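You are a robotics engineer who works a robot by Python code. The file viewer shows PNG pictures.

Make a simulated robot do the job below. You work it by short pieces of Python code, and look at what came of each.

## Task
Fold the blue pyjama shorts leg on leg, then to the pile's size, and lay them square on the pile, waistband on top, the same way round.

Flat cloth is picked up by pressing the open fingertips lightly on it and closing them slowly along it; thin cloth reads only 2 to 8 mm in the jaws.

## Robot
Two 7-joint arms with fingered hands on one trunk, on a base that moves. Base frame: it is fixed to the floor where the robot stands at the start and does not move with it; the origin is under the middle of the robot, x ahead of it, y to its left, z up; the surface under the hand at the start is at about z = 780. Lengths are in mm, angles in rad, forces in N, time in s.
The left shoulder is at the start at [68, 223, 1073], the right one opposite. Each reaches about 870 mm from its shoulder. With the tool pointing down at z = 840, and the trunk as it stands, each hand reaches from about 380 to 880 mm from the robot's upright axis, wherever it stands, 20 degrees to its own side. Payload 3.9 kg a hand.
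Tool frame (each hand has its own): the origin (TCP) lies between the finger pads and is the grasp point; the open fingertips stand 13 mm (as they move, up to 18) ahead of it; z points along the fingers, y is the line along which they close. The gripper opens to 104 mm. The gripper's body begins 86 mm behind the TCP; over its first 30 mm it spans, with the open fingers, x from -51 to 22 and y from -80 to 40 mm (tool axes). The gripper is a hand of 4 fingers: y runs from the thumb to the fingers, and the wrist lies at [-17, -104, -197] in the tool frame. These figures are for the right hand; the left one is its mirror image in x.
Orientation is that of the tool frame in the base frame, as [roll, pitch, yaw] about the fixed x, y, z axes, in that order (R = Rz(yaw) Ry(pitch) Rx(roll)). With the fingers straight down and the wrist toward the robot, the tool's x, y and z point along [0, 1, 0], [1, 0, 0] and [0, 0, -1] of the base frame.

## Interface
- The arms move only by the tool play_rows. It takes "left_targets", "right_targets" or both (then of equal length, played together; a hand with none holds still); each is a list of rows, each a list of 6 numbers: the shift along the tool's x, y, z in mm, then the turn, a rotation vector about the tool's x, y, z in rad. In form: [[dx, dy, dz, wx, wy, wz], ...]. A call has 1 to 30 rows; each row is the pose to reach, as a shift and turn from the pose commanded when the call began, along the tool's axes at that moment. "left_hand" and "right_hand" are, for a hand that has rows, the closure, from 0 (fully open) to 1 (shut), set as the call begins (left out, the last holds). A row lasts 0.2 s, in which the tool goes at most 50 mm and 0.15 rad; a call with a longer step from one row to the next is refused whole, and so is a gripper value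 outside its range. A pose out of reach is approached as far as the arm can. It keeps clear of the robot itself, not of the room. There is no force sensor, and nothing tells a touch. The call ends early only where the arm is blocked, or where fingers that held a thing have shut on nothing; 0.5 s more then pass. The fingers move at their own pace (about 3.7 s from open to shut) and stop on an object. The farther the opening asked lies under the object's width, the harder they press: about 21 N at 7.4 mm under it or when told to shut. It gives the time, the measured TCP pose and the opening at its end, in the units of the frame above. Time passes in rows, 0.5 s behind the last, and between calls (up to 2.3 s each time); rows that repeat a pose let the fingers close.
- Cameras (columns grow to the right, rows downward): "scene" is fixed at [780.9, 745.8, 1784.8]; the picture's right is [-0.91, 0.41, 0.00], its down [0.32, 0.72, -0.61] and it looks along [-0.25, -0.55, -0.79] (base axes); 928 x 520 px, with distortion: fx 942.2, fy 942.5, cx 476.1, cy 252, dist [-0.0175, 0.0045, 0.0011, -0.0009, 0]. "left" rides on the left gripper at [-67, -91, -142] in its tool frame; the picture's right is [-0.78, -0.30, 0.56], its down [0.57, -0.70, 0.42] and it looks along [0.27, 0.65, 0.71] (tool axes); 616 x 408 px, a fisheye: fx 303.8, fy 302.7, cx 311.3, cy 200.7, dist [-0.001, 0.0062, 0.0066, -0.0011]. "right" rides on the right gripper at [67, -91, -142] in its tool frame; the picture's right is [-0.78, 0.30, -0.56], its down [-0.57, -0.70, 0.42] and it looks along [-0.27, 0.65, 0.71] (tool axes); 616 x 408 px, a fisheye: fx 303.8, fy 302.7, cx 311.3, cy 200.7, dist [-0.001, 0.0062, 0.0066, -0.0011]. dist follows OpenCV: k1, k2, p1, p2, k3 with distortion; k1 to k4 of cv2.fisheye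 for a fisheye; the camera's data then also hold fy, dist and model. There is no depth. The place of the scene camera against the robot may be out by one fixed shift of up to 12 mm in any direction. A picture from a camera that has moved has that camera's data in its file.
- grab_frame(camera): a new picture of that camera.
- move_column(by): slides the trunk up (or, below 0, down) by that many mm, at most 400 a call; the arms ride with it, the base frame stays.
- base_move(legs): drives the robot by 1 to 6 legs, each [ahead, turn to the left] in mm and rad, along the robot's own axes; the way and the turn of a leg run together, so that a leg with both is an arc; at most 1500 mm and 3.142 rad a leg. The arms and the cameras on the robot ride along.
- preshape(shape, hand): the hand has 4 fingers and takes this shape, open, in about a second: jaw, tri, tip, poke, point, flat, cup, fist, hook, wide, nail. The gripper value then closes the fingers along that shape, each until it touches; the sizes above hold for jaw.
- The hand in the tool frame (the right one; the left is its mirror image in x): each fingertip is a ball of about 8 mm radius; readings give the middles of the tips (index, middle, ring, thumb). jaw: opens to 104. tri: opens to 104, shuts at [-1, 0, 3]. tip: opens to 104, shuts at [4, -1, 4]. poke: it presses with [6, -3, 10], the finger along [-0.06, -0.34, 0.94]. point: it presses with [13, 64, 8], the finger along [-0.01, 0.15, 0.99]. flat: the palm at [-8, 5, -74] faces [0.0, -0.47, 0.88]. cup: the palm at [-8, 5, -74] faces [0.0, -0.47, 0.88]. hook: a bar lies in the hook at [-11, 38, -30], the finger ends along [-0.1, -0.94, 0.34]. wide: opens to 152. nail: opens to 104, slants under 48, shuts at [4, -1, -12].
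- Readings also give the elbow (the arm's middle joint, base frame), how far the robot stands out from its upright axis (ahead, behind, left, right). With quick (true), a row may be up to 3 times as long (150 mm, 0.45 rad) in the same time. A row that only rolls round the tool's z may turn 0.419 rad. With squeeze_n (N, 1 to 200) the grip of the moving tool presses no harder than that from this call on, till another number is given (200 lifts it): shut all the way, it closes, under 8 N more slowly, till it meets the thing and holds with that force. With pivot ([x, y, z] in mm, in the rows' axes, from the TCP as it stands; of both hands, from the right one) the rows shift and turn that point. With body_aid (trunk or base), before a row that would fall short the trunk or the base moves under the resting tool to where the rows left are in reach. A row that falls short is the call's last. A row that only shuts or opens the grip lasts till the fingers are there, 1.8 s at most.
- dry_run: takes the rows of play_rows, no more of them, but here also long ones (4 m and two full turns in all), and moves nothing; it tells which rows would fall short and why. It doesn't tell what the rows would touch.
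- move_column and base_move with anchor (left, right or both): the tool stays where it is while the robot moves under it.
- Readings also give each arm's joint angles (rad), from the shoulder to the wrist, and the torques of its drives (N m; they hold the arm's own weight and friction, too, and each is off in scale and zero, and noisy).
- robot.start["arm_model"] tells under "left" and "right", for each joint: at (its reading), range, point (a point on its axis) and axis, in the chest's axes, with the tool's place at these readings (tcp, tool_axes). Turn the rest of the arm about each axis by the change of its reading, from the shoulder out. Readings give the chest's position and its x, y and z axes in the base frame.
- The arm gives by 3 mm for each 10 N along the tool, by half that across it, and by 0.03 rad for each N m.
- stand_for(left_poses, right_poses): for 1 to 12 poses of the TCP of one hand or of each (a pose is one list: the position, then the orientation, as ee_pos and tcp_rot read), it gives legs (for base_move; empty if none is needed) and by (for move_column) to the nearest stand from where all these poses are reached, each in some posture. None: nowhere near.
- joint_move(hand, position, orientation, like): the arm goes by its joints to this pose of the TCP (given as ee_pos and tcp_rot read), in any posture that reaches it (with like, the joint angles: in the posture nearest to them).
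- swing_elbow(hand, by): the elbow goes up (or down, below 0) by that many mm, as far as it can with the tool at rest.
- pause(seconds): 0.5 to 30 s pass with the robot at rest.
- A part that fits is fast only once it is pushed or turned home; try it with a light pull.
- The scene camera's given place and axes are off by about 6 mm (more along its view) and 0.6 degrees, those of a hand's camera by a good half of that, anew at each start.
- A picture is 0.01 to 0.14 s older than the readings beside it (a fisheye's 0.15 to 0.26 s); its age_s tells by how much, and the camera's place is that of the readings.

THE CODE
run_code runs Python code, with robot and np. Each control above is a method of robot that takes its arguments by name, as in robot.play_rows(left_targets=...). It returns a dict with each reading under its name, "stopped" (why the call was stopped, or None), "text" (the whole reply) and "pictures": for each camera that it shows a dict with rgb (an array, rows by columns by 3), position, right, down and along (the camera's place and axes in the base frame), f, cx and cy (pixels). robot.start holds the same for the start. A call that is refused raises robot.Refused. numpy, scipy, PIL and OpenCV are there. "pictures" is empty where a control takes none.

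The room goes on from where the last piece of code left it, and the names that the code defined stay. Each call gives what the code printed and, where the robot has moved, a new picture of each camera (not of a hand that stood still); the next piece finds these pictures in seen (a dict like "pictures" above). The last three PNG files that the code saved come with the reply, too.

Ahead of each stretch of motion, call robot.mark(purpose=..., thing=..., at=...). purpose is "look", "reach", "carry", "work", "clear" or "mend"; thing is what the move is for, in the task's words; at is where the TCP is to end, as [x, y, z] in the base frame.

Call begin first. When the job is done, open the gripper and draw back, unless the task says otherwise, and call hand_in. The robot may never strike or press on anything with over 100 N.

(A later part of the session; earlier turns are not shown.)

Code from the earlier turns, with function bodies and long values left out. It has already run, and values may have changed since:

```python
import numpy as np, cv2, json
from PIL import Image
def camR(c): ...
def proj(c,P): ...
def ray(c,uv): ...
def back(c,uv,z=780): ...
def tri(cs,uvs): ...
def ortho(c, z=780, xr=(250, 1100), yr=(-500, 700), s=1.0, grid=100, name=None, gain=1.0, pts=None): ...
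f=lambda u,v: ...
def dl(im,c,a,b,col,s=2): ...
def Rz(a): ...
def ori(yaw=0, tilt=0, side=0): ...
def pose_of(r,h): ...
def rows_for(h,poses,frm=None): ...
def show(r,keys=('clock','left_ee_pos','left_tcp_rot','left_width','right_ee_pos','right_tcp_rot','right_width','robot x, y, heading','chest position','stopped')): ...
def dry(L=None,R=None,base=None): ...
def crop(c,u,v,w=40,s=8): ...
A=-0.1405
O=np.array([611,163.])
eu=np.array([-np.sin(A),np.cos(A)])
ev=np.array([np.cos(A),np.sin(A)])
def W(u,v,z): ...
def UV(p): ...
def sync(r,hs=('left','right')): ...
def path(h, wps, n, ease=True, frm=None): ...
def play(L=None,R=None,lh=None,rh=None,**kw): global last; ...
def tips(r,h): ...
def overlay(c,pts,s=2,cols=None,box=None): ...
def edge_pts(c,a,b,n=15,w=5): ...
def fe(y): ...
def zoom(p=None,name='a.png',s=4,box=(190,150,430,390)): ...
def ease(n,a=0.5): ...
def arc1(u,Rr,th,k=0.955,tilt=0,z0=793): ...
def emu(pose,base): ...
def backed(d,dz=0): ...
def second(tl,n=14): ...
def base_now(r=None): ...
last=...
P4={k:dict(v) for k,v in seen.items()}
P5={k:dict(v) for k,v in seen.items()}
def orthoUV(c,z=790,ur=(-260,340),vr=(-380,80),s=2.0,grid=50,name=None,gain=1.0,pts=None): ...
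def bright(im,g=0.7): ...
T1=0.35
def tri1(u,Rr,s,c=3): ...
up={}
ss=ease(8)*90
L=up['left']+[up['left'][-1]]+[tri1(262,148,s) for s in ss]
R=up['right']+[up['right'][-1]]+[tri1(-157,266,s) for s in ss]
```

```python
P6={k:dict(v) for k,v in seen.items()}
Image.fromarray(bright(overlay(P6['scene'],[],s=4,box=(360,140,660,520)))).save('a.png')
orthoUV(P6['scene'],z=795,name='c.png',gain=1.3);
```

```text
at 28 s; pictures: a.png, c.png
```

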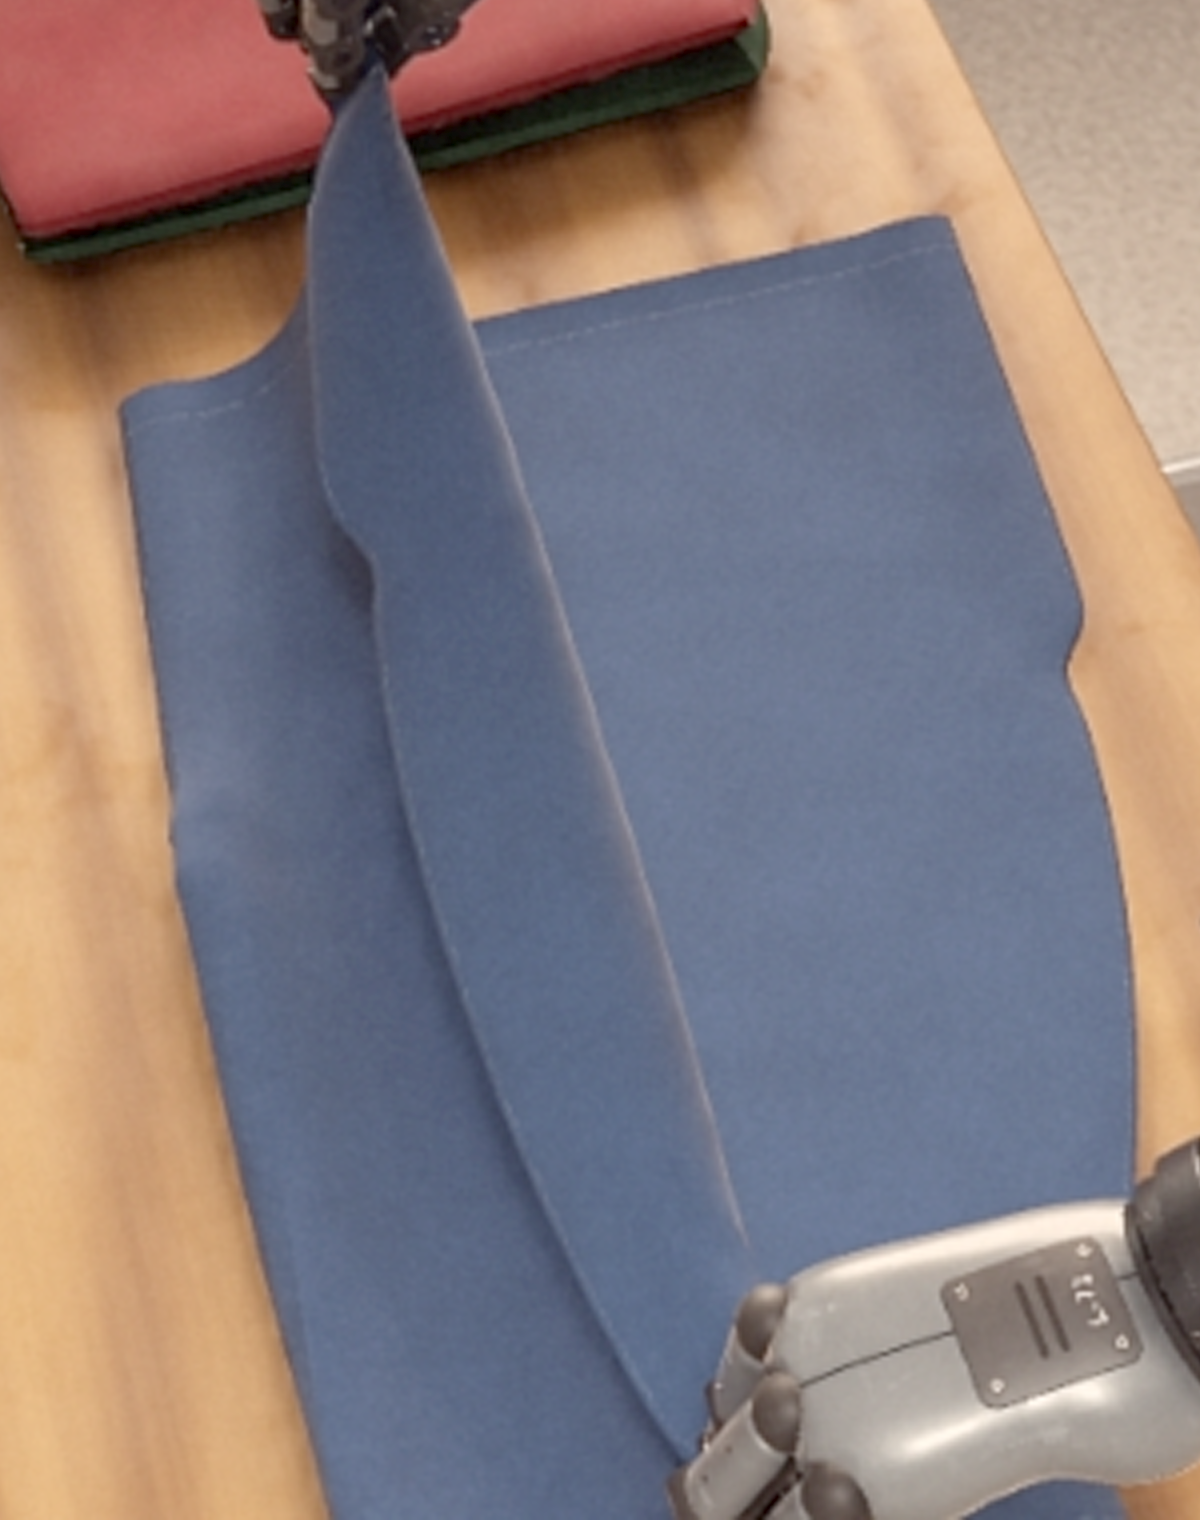

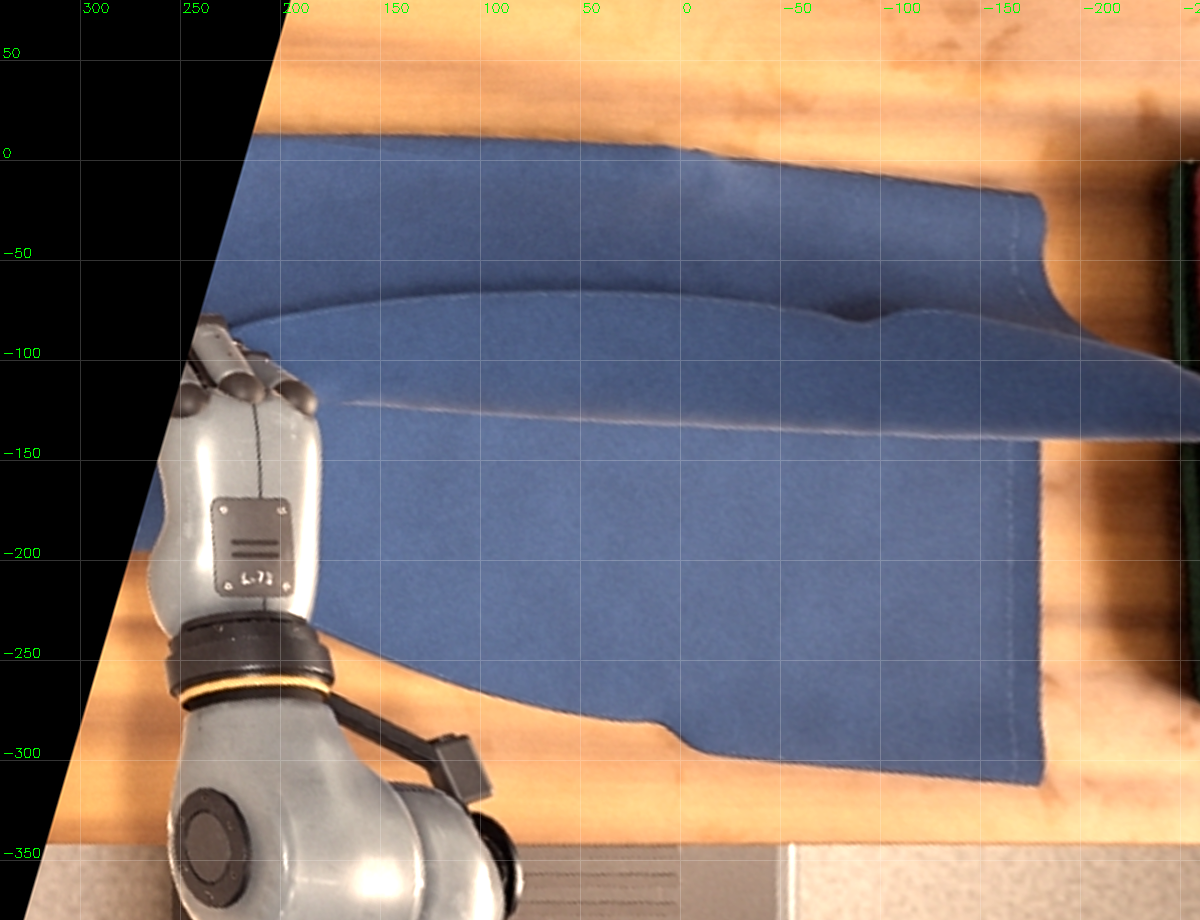

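```python
R=path('right',[(W(-157,-130,790+163),ori(A,T1)),(W(-158,-200,790+92),ori(A,T1)),(W(-160,-263,809),ori(A,T1))],12)
L=path('left',[(W(262,-122,790+48),ori(A,T1)),(W(262,-147,809),ori(A,T1))],8); L=L+[L[-1]]*4
print(dry(L,R)['text'])
robot.mark(purpose="work",thing="fold the blue pyjama shorts leg on leg",at=R[-1][0].round().tolist())
r=play(L,R)
c=robot.grab_frame(camera='scene')['pictures']['scene']
orthoUV(c,z=795,name='c.png',gain=1.3);
```

```text
every row is in reach
left fingertips at the last pose, as now bent (base frame): [[509.0, 435.0, 806.0], [512.0, 453.0, 805.0], [508.0, 471.0, 809.0], [493.0, 444.0, 802.0]]
right fingertips at the last pose, as now bent (base frame): [[334.0, 47.0, 806.0], [332.0, 29.0, 806.0], [324.0, 12.0, 809.0], [319.0, 42.0, 802.0]]
left pos [502.5 442.6 808.9] err [ 0.4 -0.4 -0.1] rot err [-0.003  0.002 -0.003] w 0.0
   tips [[508.8, 434.8, 806.6], [512.1, 453.0, 805.6], [507.4, 471.7, 809.4], [493.0, 444.0, 802.2]] tq [3.47, 9.73, 9.27, 2.54, -1.23, 0.85, -0.13]
right pos [329.2  41.5 809.6] err [1.  0.1 0.6] rot err [ 0.001 -0.008  0.002] w 0.0
   tips [[334.3, 47.4, 807.7], [333.0, 29.3, 807.1], [325.3, 13.3, 810.2], [320.2, 42.3, 803.4]] tq [8.59, 3.55, 3.9, -2.91, 0.15, 0.61, -0.26]
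t 31.5 stopped None
at 32 s; pictures: scene, right, left, c.png
```

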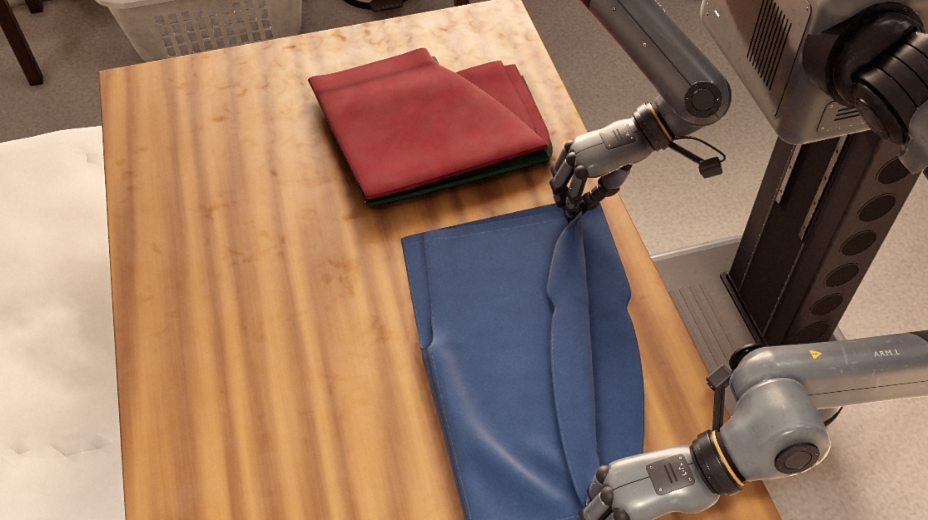

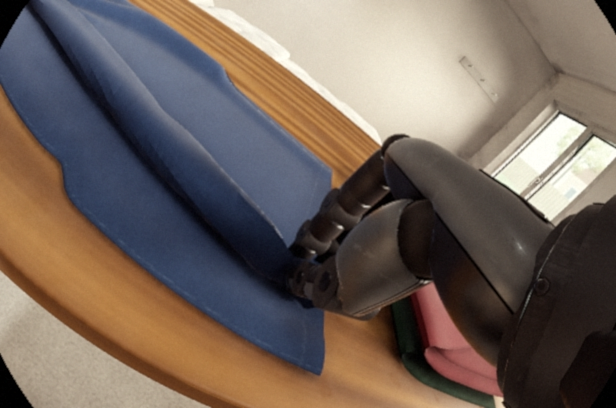

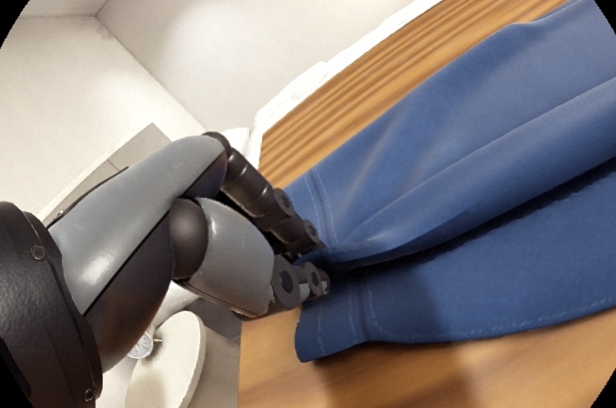

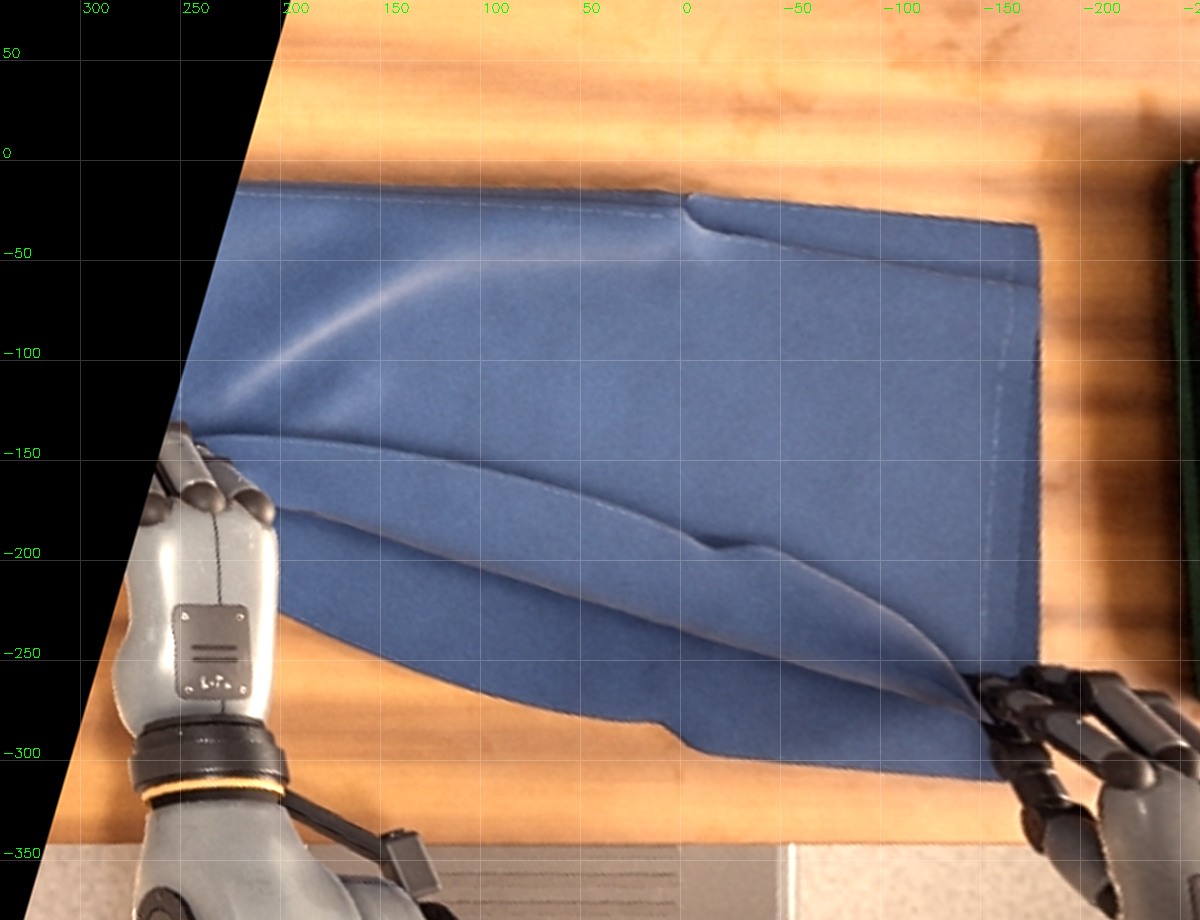

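```python
P7={k:dict(v) for k,v in seen.items()}
T=tips(last,'right')
Image.fromarray(bright(overlay(P7['scene'],list(T),s=8,box=(470,160,640,300)))).save('a.png')
Image.fromarray(bright(overlay(P7['right'],list(T),s=6,box=(180,130,400,390)))).save('b.png')
orthoUV(P7['right'],z=790,name='c.png',gain=1.3);
print(UV(T))
```

```text
[[-153.25443322 -257.77330017]
 [-171.35125207 -256.49070694]
 [-188.26663224 -261.88896203]
 [-160.26834344 -270.99209805]]
at 32 s; pictures: a.png, b.png, c.png
```

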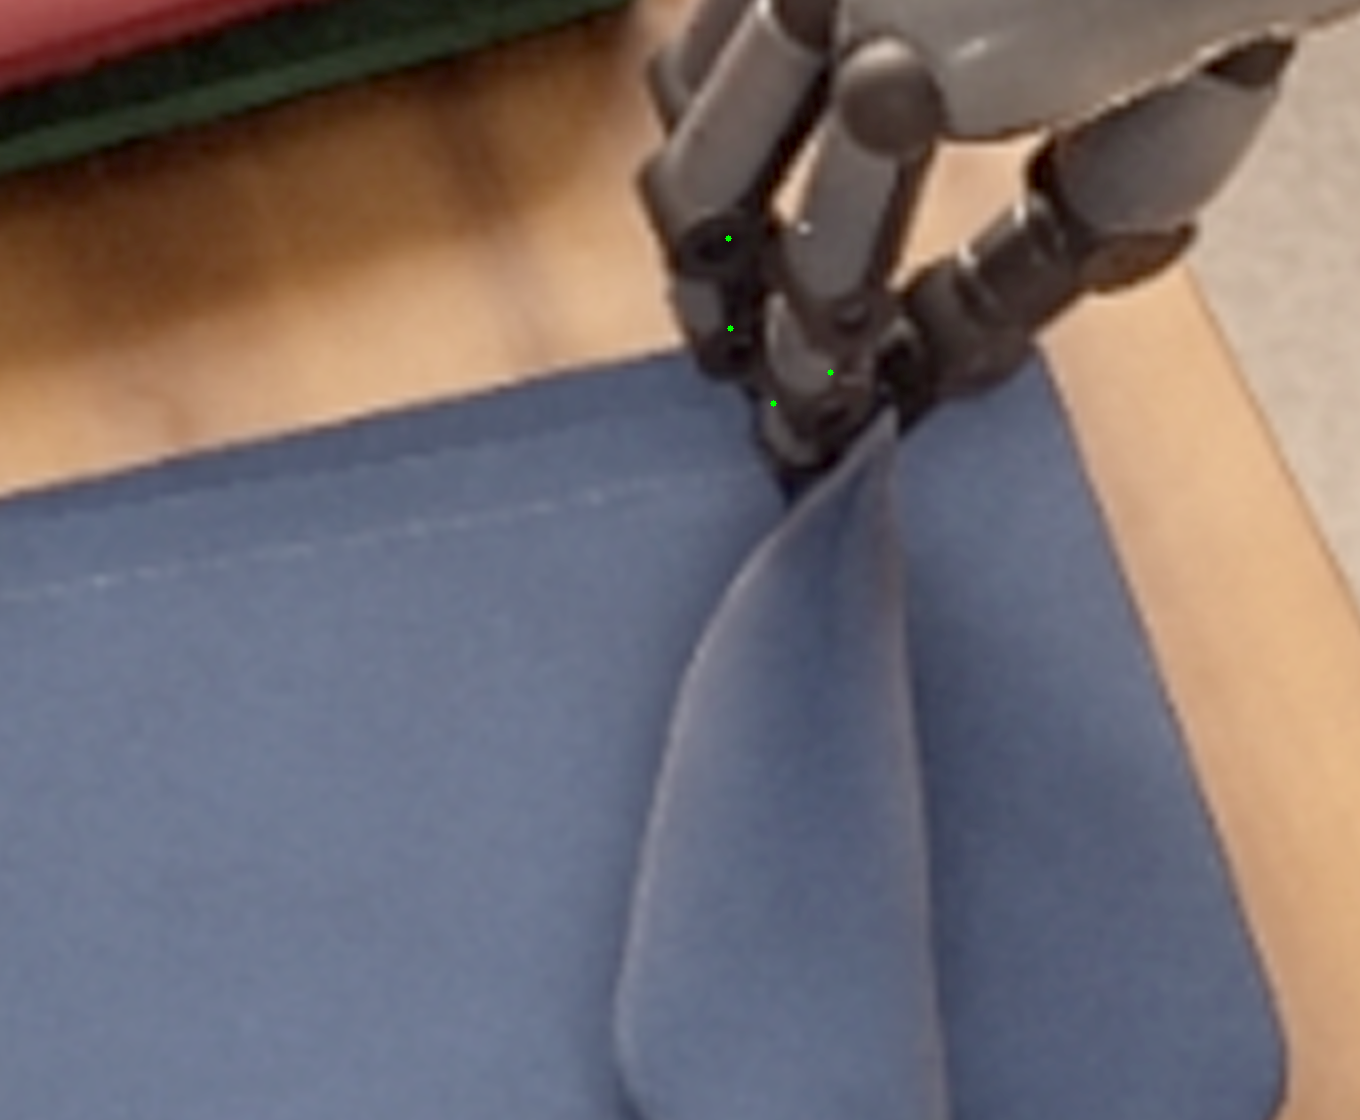

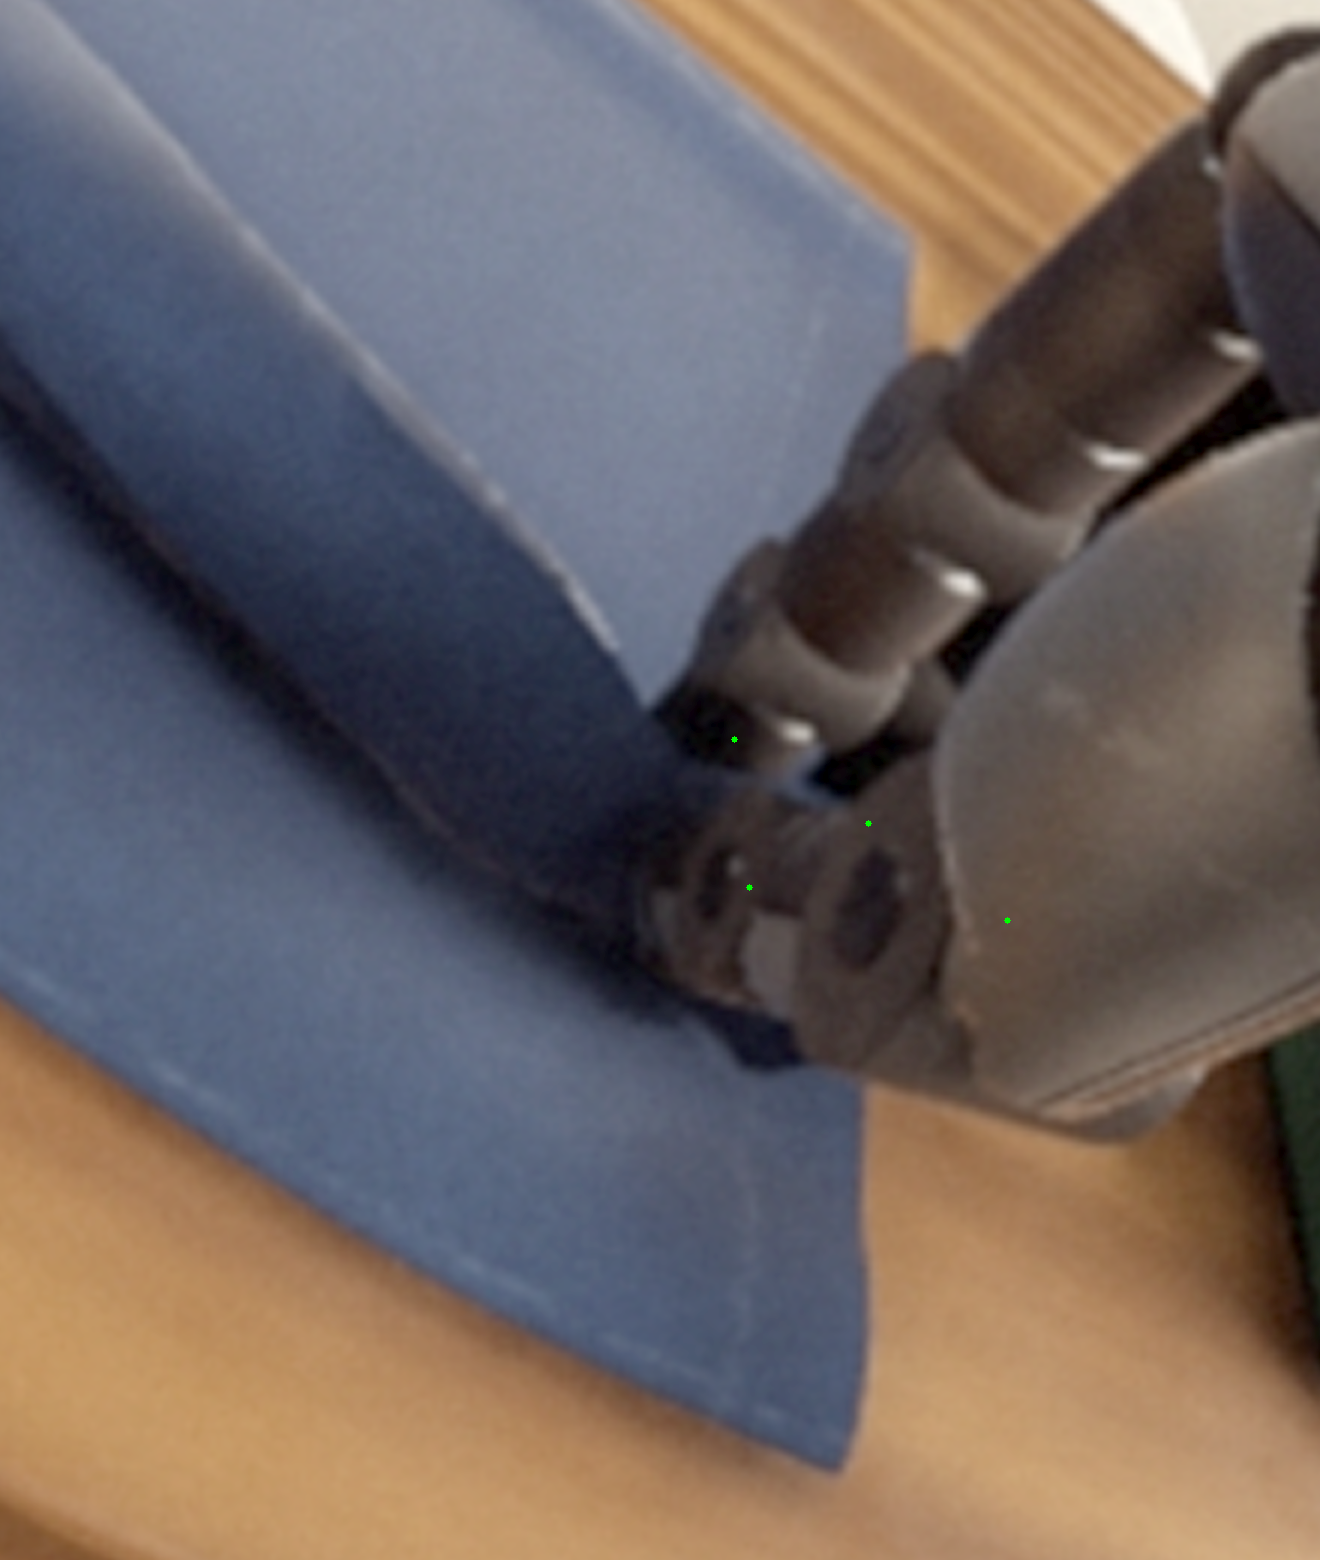

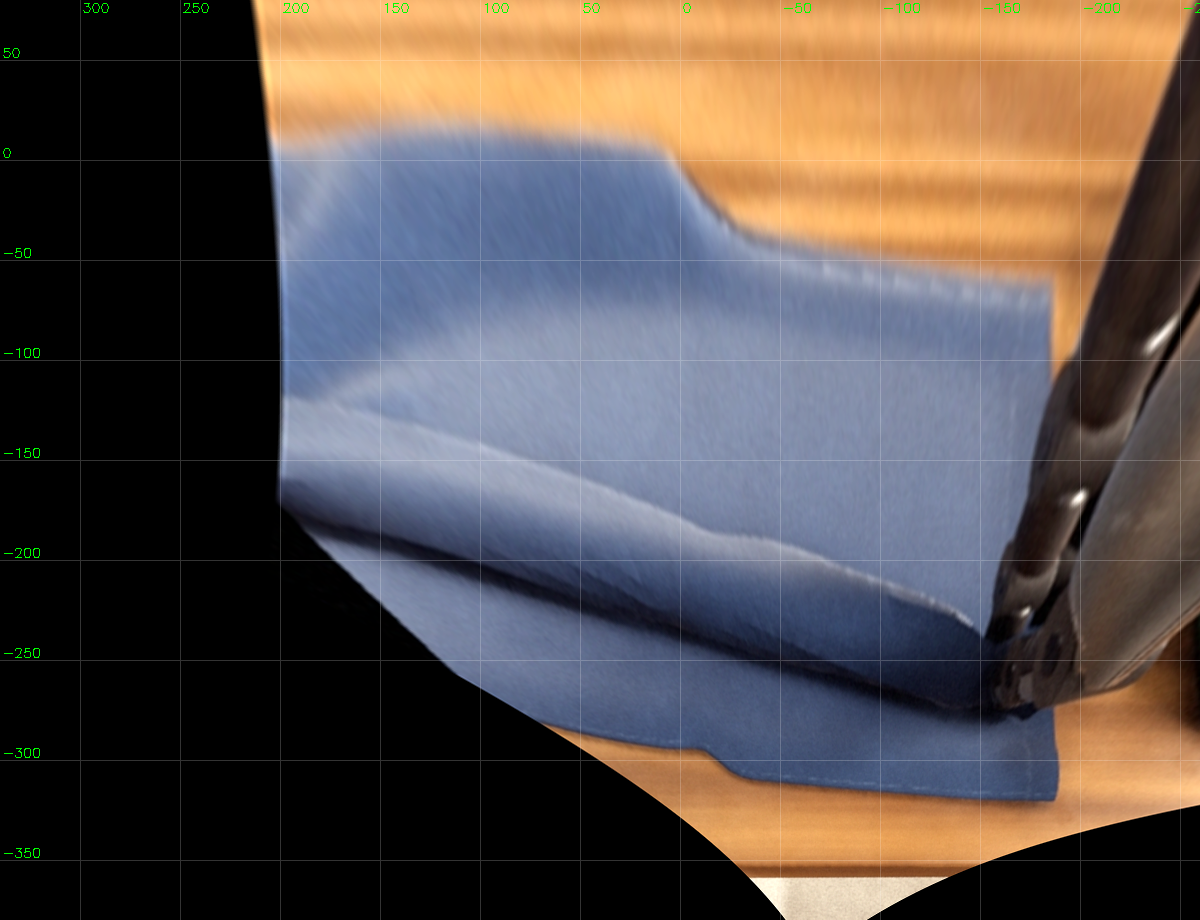

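```python
print(last['left_fingertips'],last['right_fingertips'])
Image.fromarray(np.vstack([np.hstack([bright(overlay(P[h],[],s=5,box=(265,225,355,325)),0.55) for P in(P4,P5,P6,P7)]) for h in('right','left')])).save('a.png')
```

```text
[[-6.8, 6.1, 4.7], [11.7, 6.4, 5.8], [29.5, 0.8, -0.3], [0.0, -11.3, 3.0]] [[6.5, 3.3, 3.3], [-11.6, 4.3, 4.2], [-28.5, 0.3, -0.6], [-0.5, -10.6, 2.7]]
at 32 s; pictures: a.png
```

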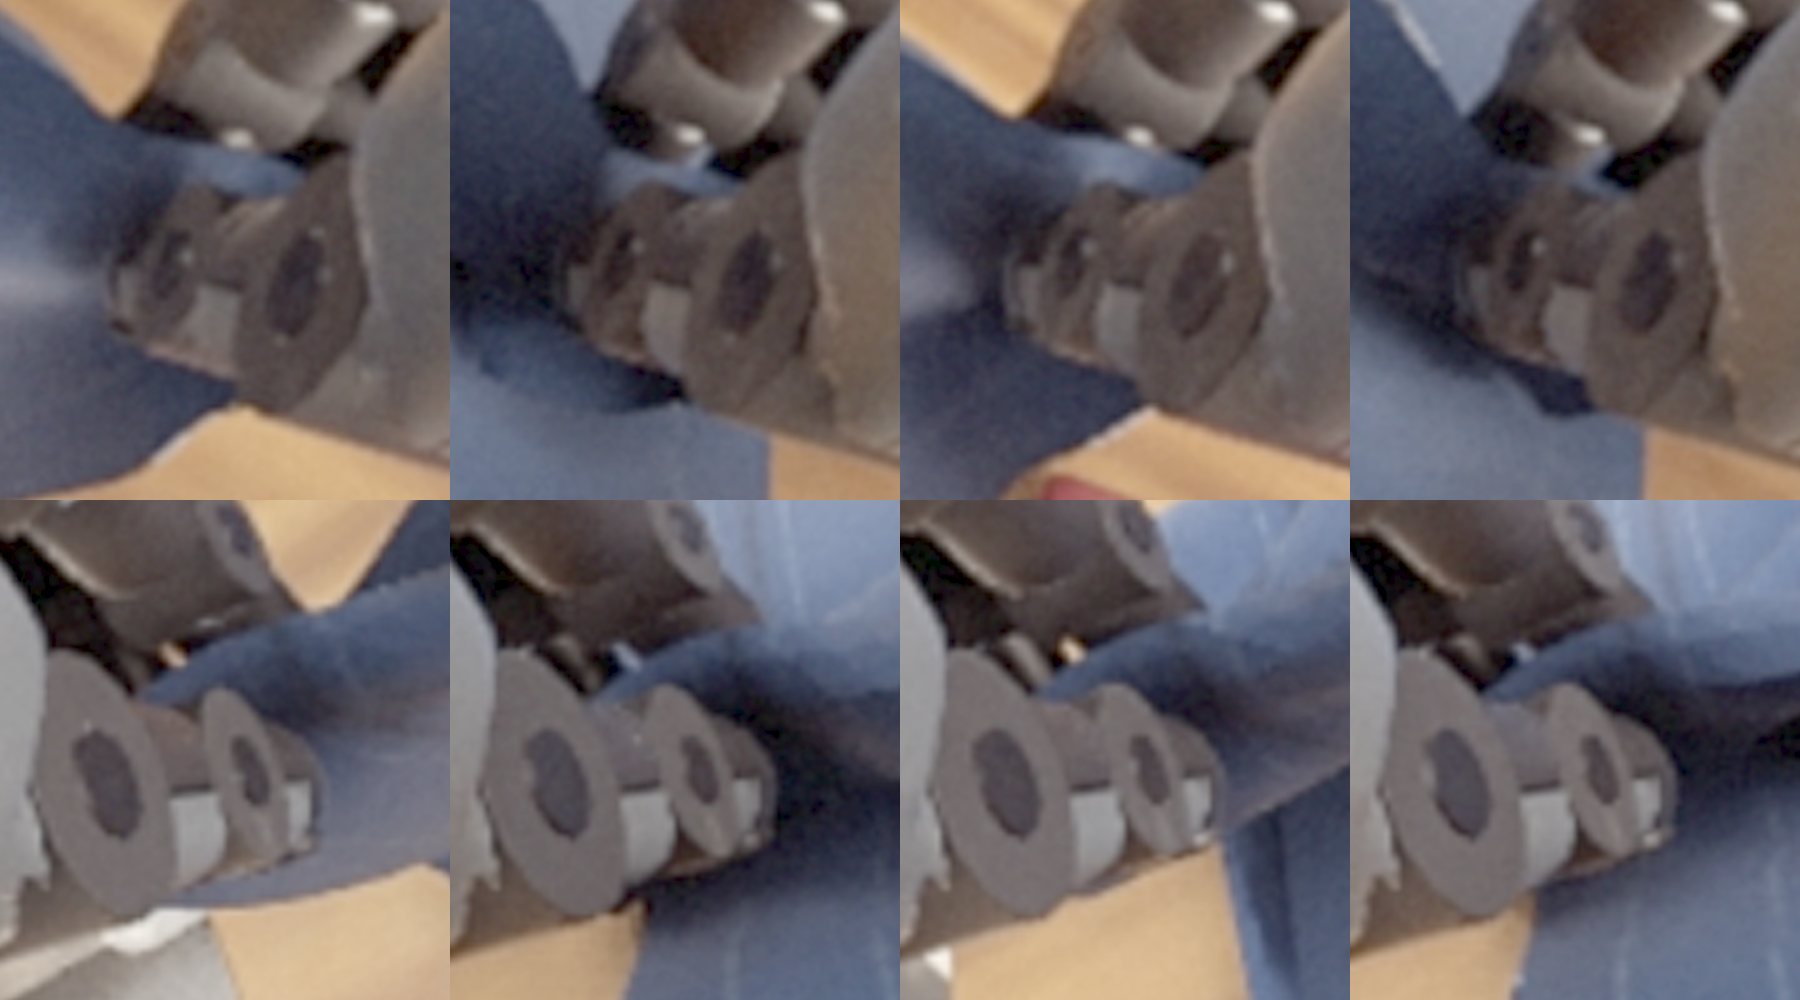

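```python
def P_(u,v,h): return (W(u,v,790+h),ori(A,T1))
upR=path('right',[P_(-159,-190,115),P_(-157,-100,200),P_(-157,-30,236)],10)
upL=path('left',[P_(262,-115,60),P_(262,-70,100),P_(262,-18,127)],10)
dnR=path('right',[P_(-157,-92,177),P_(-159,-165,98),P_(-161,-234,21)],15,frm=upR[-1])
dnL=path('left',[P_(262,-80,72),P_(262,-136,20)],10,frm=upL[-1]); dnL+= [dnL[-1]]*5
L=upL+[upL[-1]]+dnL; R=upR+[upR[-1]]+dnR
print(max(np.linalg.norm(a[0]-b[0]) for a,b in zip(L,R)))
print(dry(L,R)['text'])
robot.mark(purpose="mend",thing="lay the far leg of the blue pyjama shorts edge on edge",at=R[-1][0].round().tolist())
r=play(L,R)
c=robot.grab_frame(camera='scene')['pictures']['scene']
orthoUV(c,z=795,name='c.png',gain=1.3);
```

```text
436.25331610177346
every row is in reach
left fingertips at the last pose, as now bent (base frame): [[520.0, 433.0, 807.0], [523.0, 451.0, 806.0], [518.0, 470.0, 810.0], [504.0, 443.0, 803.0]]
right fingertips at the last pose, as now bent (base frame): [[363.0, 42.0, 808.0], [360.0, 24.0, 808.0], [353.0, 7.0, 811.0], [348.0, 37.0, 804.0]]
left pos [513.1 440.7 810. ] err [ 0.1 -0.8  0. ] rot err [-0.001  0.002 -0.003] w 0.0
   tips [[519.4, 432.9, 807.7], [522.7, 451.1, 806.7], [518.0, 469.8, 810.5], [503.6, 442.1, 803.3]] tq [4.26, 10.52, 9.07, 2.93, -1.06, 0.9, -0.11]
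right pos [356.8  36.3 811.3] err [ 0.  -0.1  0.3] rot err [-0.001 -0.007  0.001] w 0.0
   tips [[361.9, 42.1, 809.4], [360.6, 24.0, 808.9], [352.9, 8.1, 812.0], [347.8, 37.1, 805.1]] tq [8.96, 3.98, 4.46, -3.02, -0.07, 0.6, -0.26]
t 37.1 stopped None
at 37 s; pictures: scene, right, left, c.png
```

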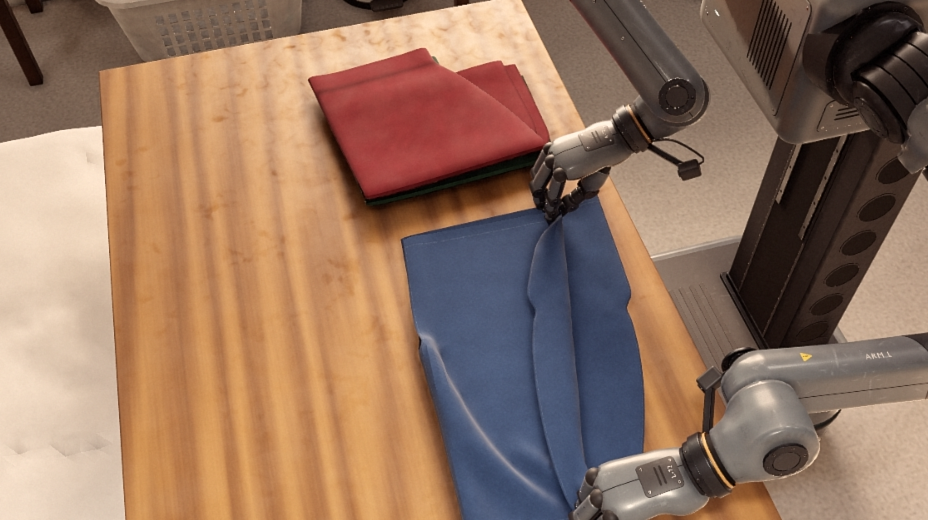

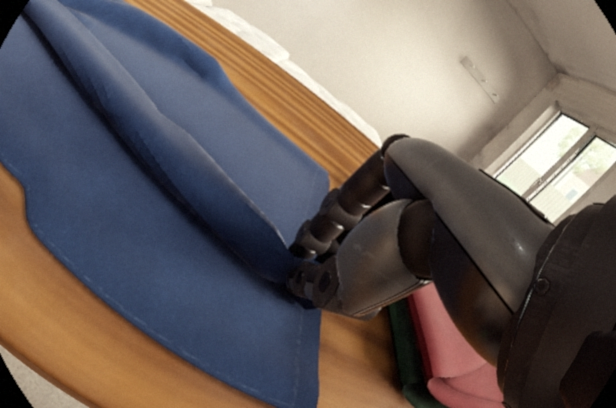

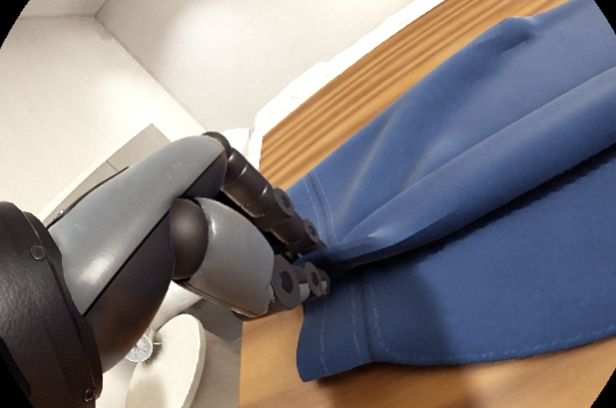

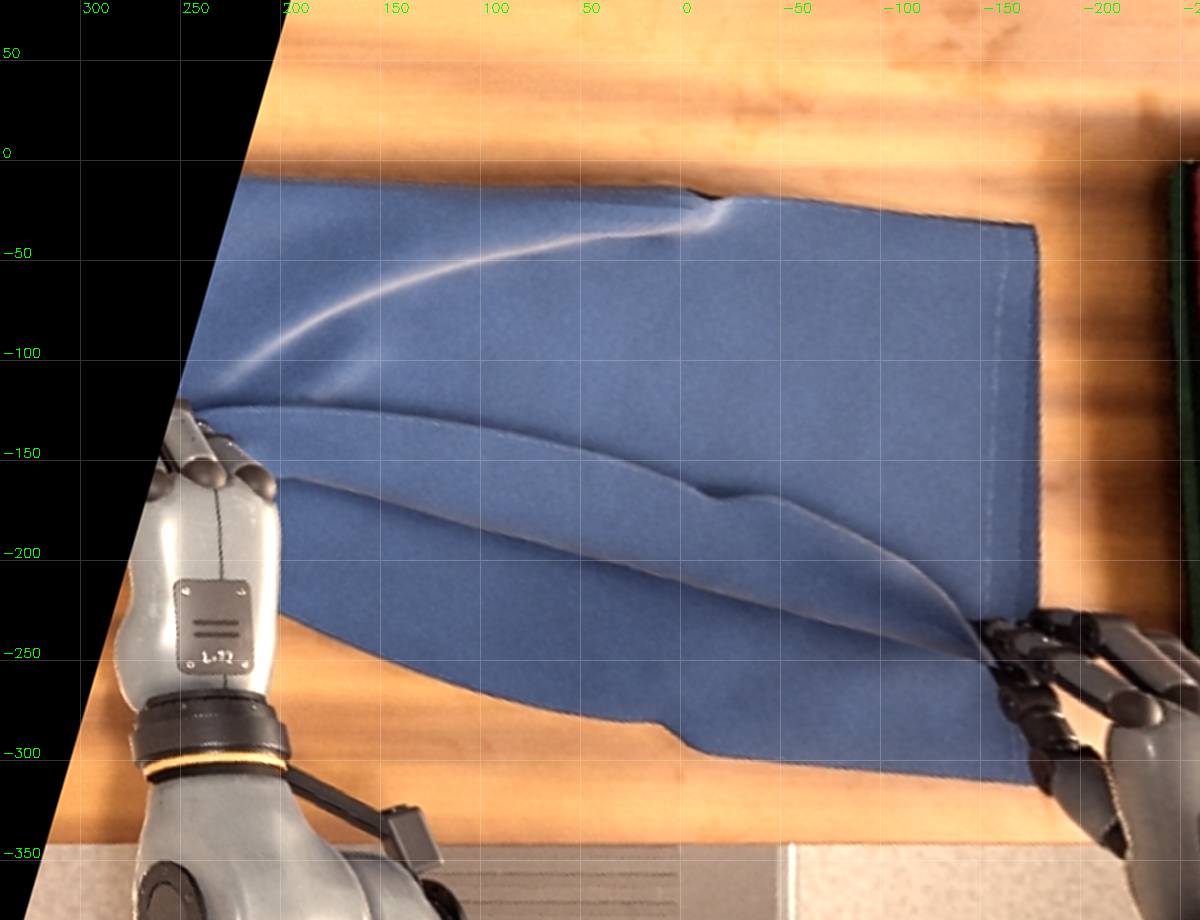

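```python
def hold_fingers(u,vf,zf,yf,tilt):
    # TCP pose that puts the finger tips' middle (tool y=yf, z=4) at (u,vf,zf)
    M=ori(A,tilt); return (W(u,vf,zf)-M@np.array([0,yf,4.]),M)
n=9
L=[];R=[]
for i in range(n):
    t=min(1,(i+1.5)/n); e=ease(n)[i]
    tl=T1+(-0.15-T1)*e; yf=5+30*t
    L.append(hold_fingers(262,-130,808,yf,tl)); R.append(hold_fingers(-161,-228,809,yf,tl))
print(dry(L,R)['text'])
robot.mark(purpose="clear",thing="side seam of the blue pyjama shorts",at=R[-1][0].round().tolist())
r=play(L,R,0.48,0.48)
c=robot.grab_frame(camera='scene')['pictures']['scene']
orthoUV(c,z=795,name='c.png',gain=1.3);
```

```text
every row is in reach
left fingertips at the last pose, as now bent (base frame): [[490.0, 438.0, 811.0], [492.0, 455.0, 810.0], [491.0, 474.0, 817.0], [475.0, 447.0, 816.0]]
right fingertips at the last pose, as now bent (base frame): [[333.0, 46.0, 813.0], [331.0, 28.0, 813.0], [325.0, 11.0, 818.0], [318.0, 41.0, 817.0]]
left pos [486.4 445.1 817. ] err [ 1.1 -0.3 -0.2] rot err [-0.002  0.002  0.001] w 54.5
   tips [[517.7, 430.4, 808.1], [521.1, 450.6, 808.0], [525.5, 473.9, 811.5], [451.3, 449.7, 818.9]] tq [6.16, 10.64, 9.85, 0.35, -0.93, 0.57, -0.04]
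right pos [329.9  39.7 817.7] err [ 0.9 -0.6 -0.5] rot err [ 0.004  0.    -0.001] w 53.2
   tips [[364.3, 44.1, 807.9], [362.1, 24.2, 808.7], [359.4, 2.5, 812.1], [294.0, 44.6, 819.4]] tq [11.46, 2.91, 5.78, -3.49, -0.13, 0.03, -0.08]
t 39.3 stopped None
at 39 s; pictures: scene, right, left, c.png
```

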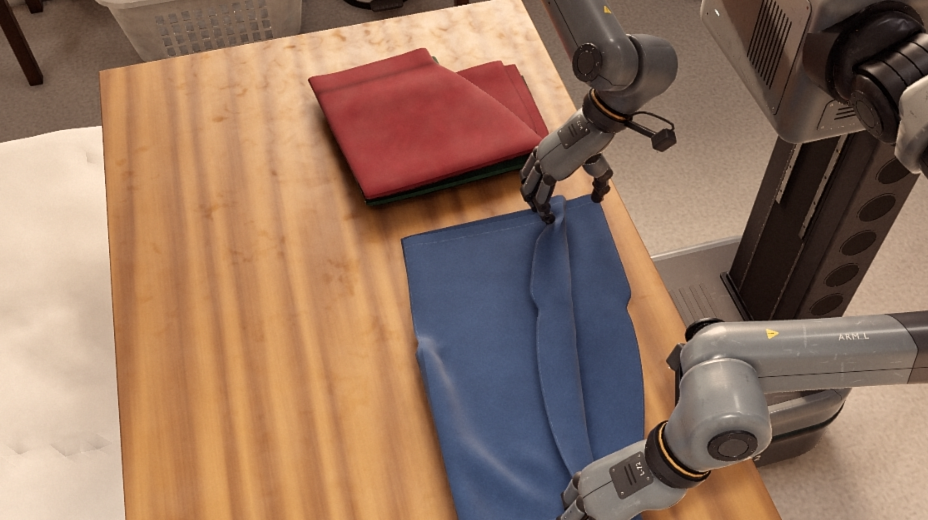

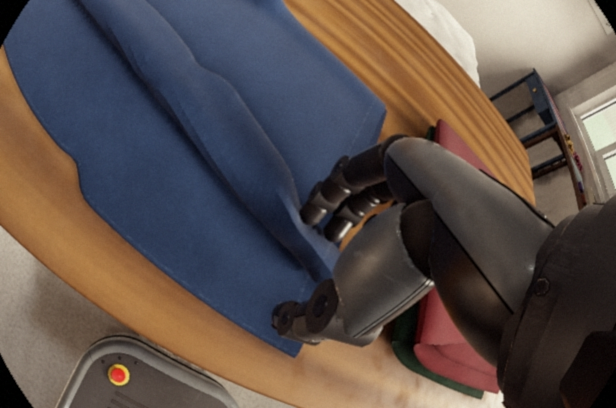

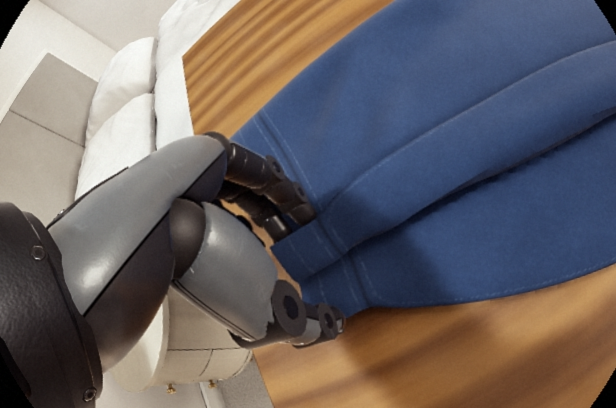

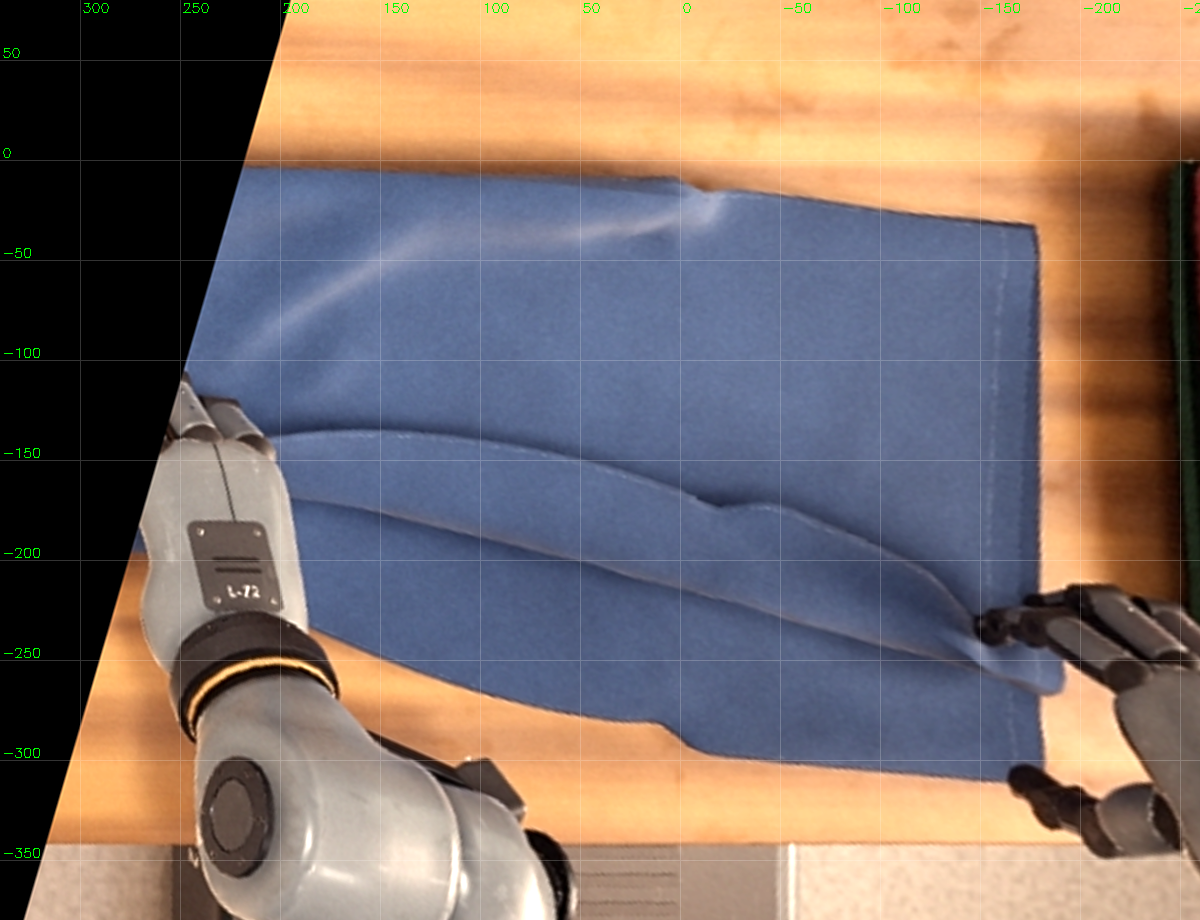

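```python
P8={k:dict(v) for k,v in seen.items()}
Image.fromarray(np.hstack([bright(overlay(P8['left'],[],s=6,box=(245,160,395,350)),0.55),bright(overlay(P8['right'],[],s=6,box=(230,150,380,340)),0.55)])).save('a.png')
Image.fromarray(bright(overlay(P8['scene'],[],s=8,box=(490,160,640,320)))).save('b.png')
```

```text
at 39 s; pictures: a.png, b.png
```

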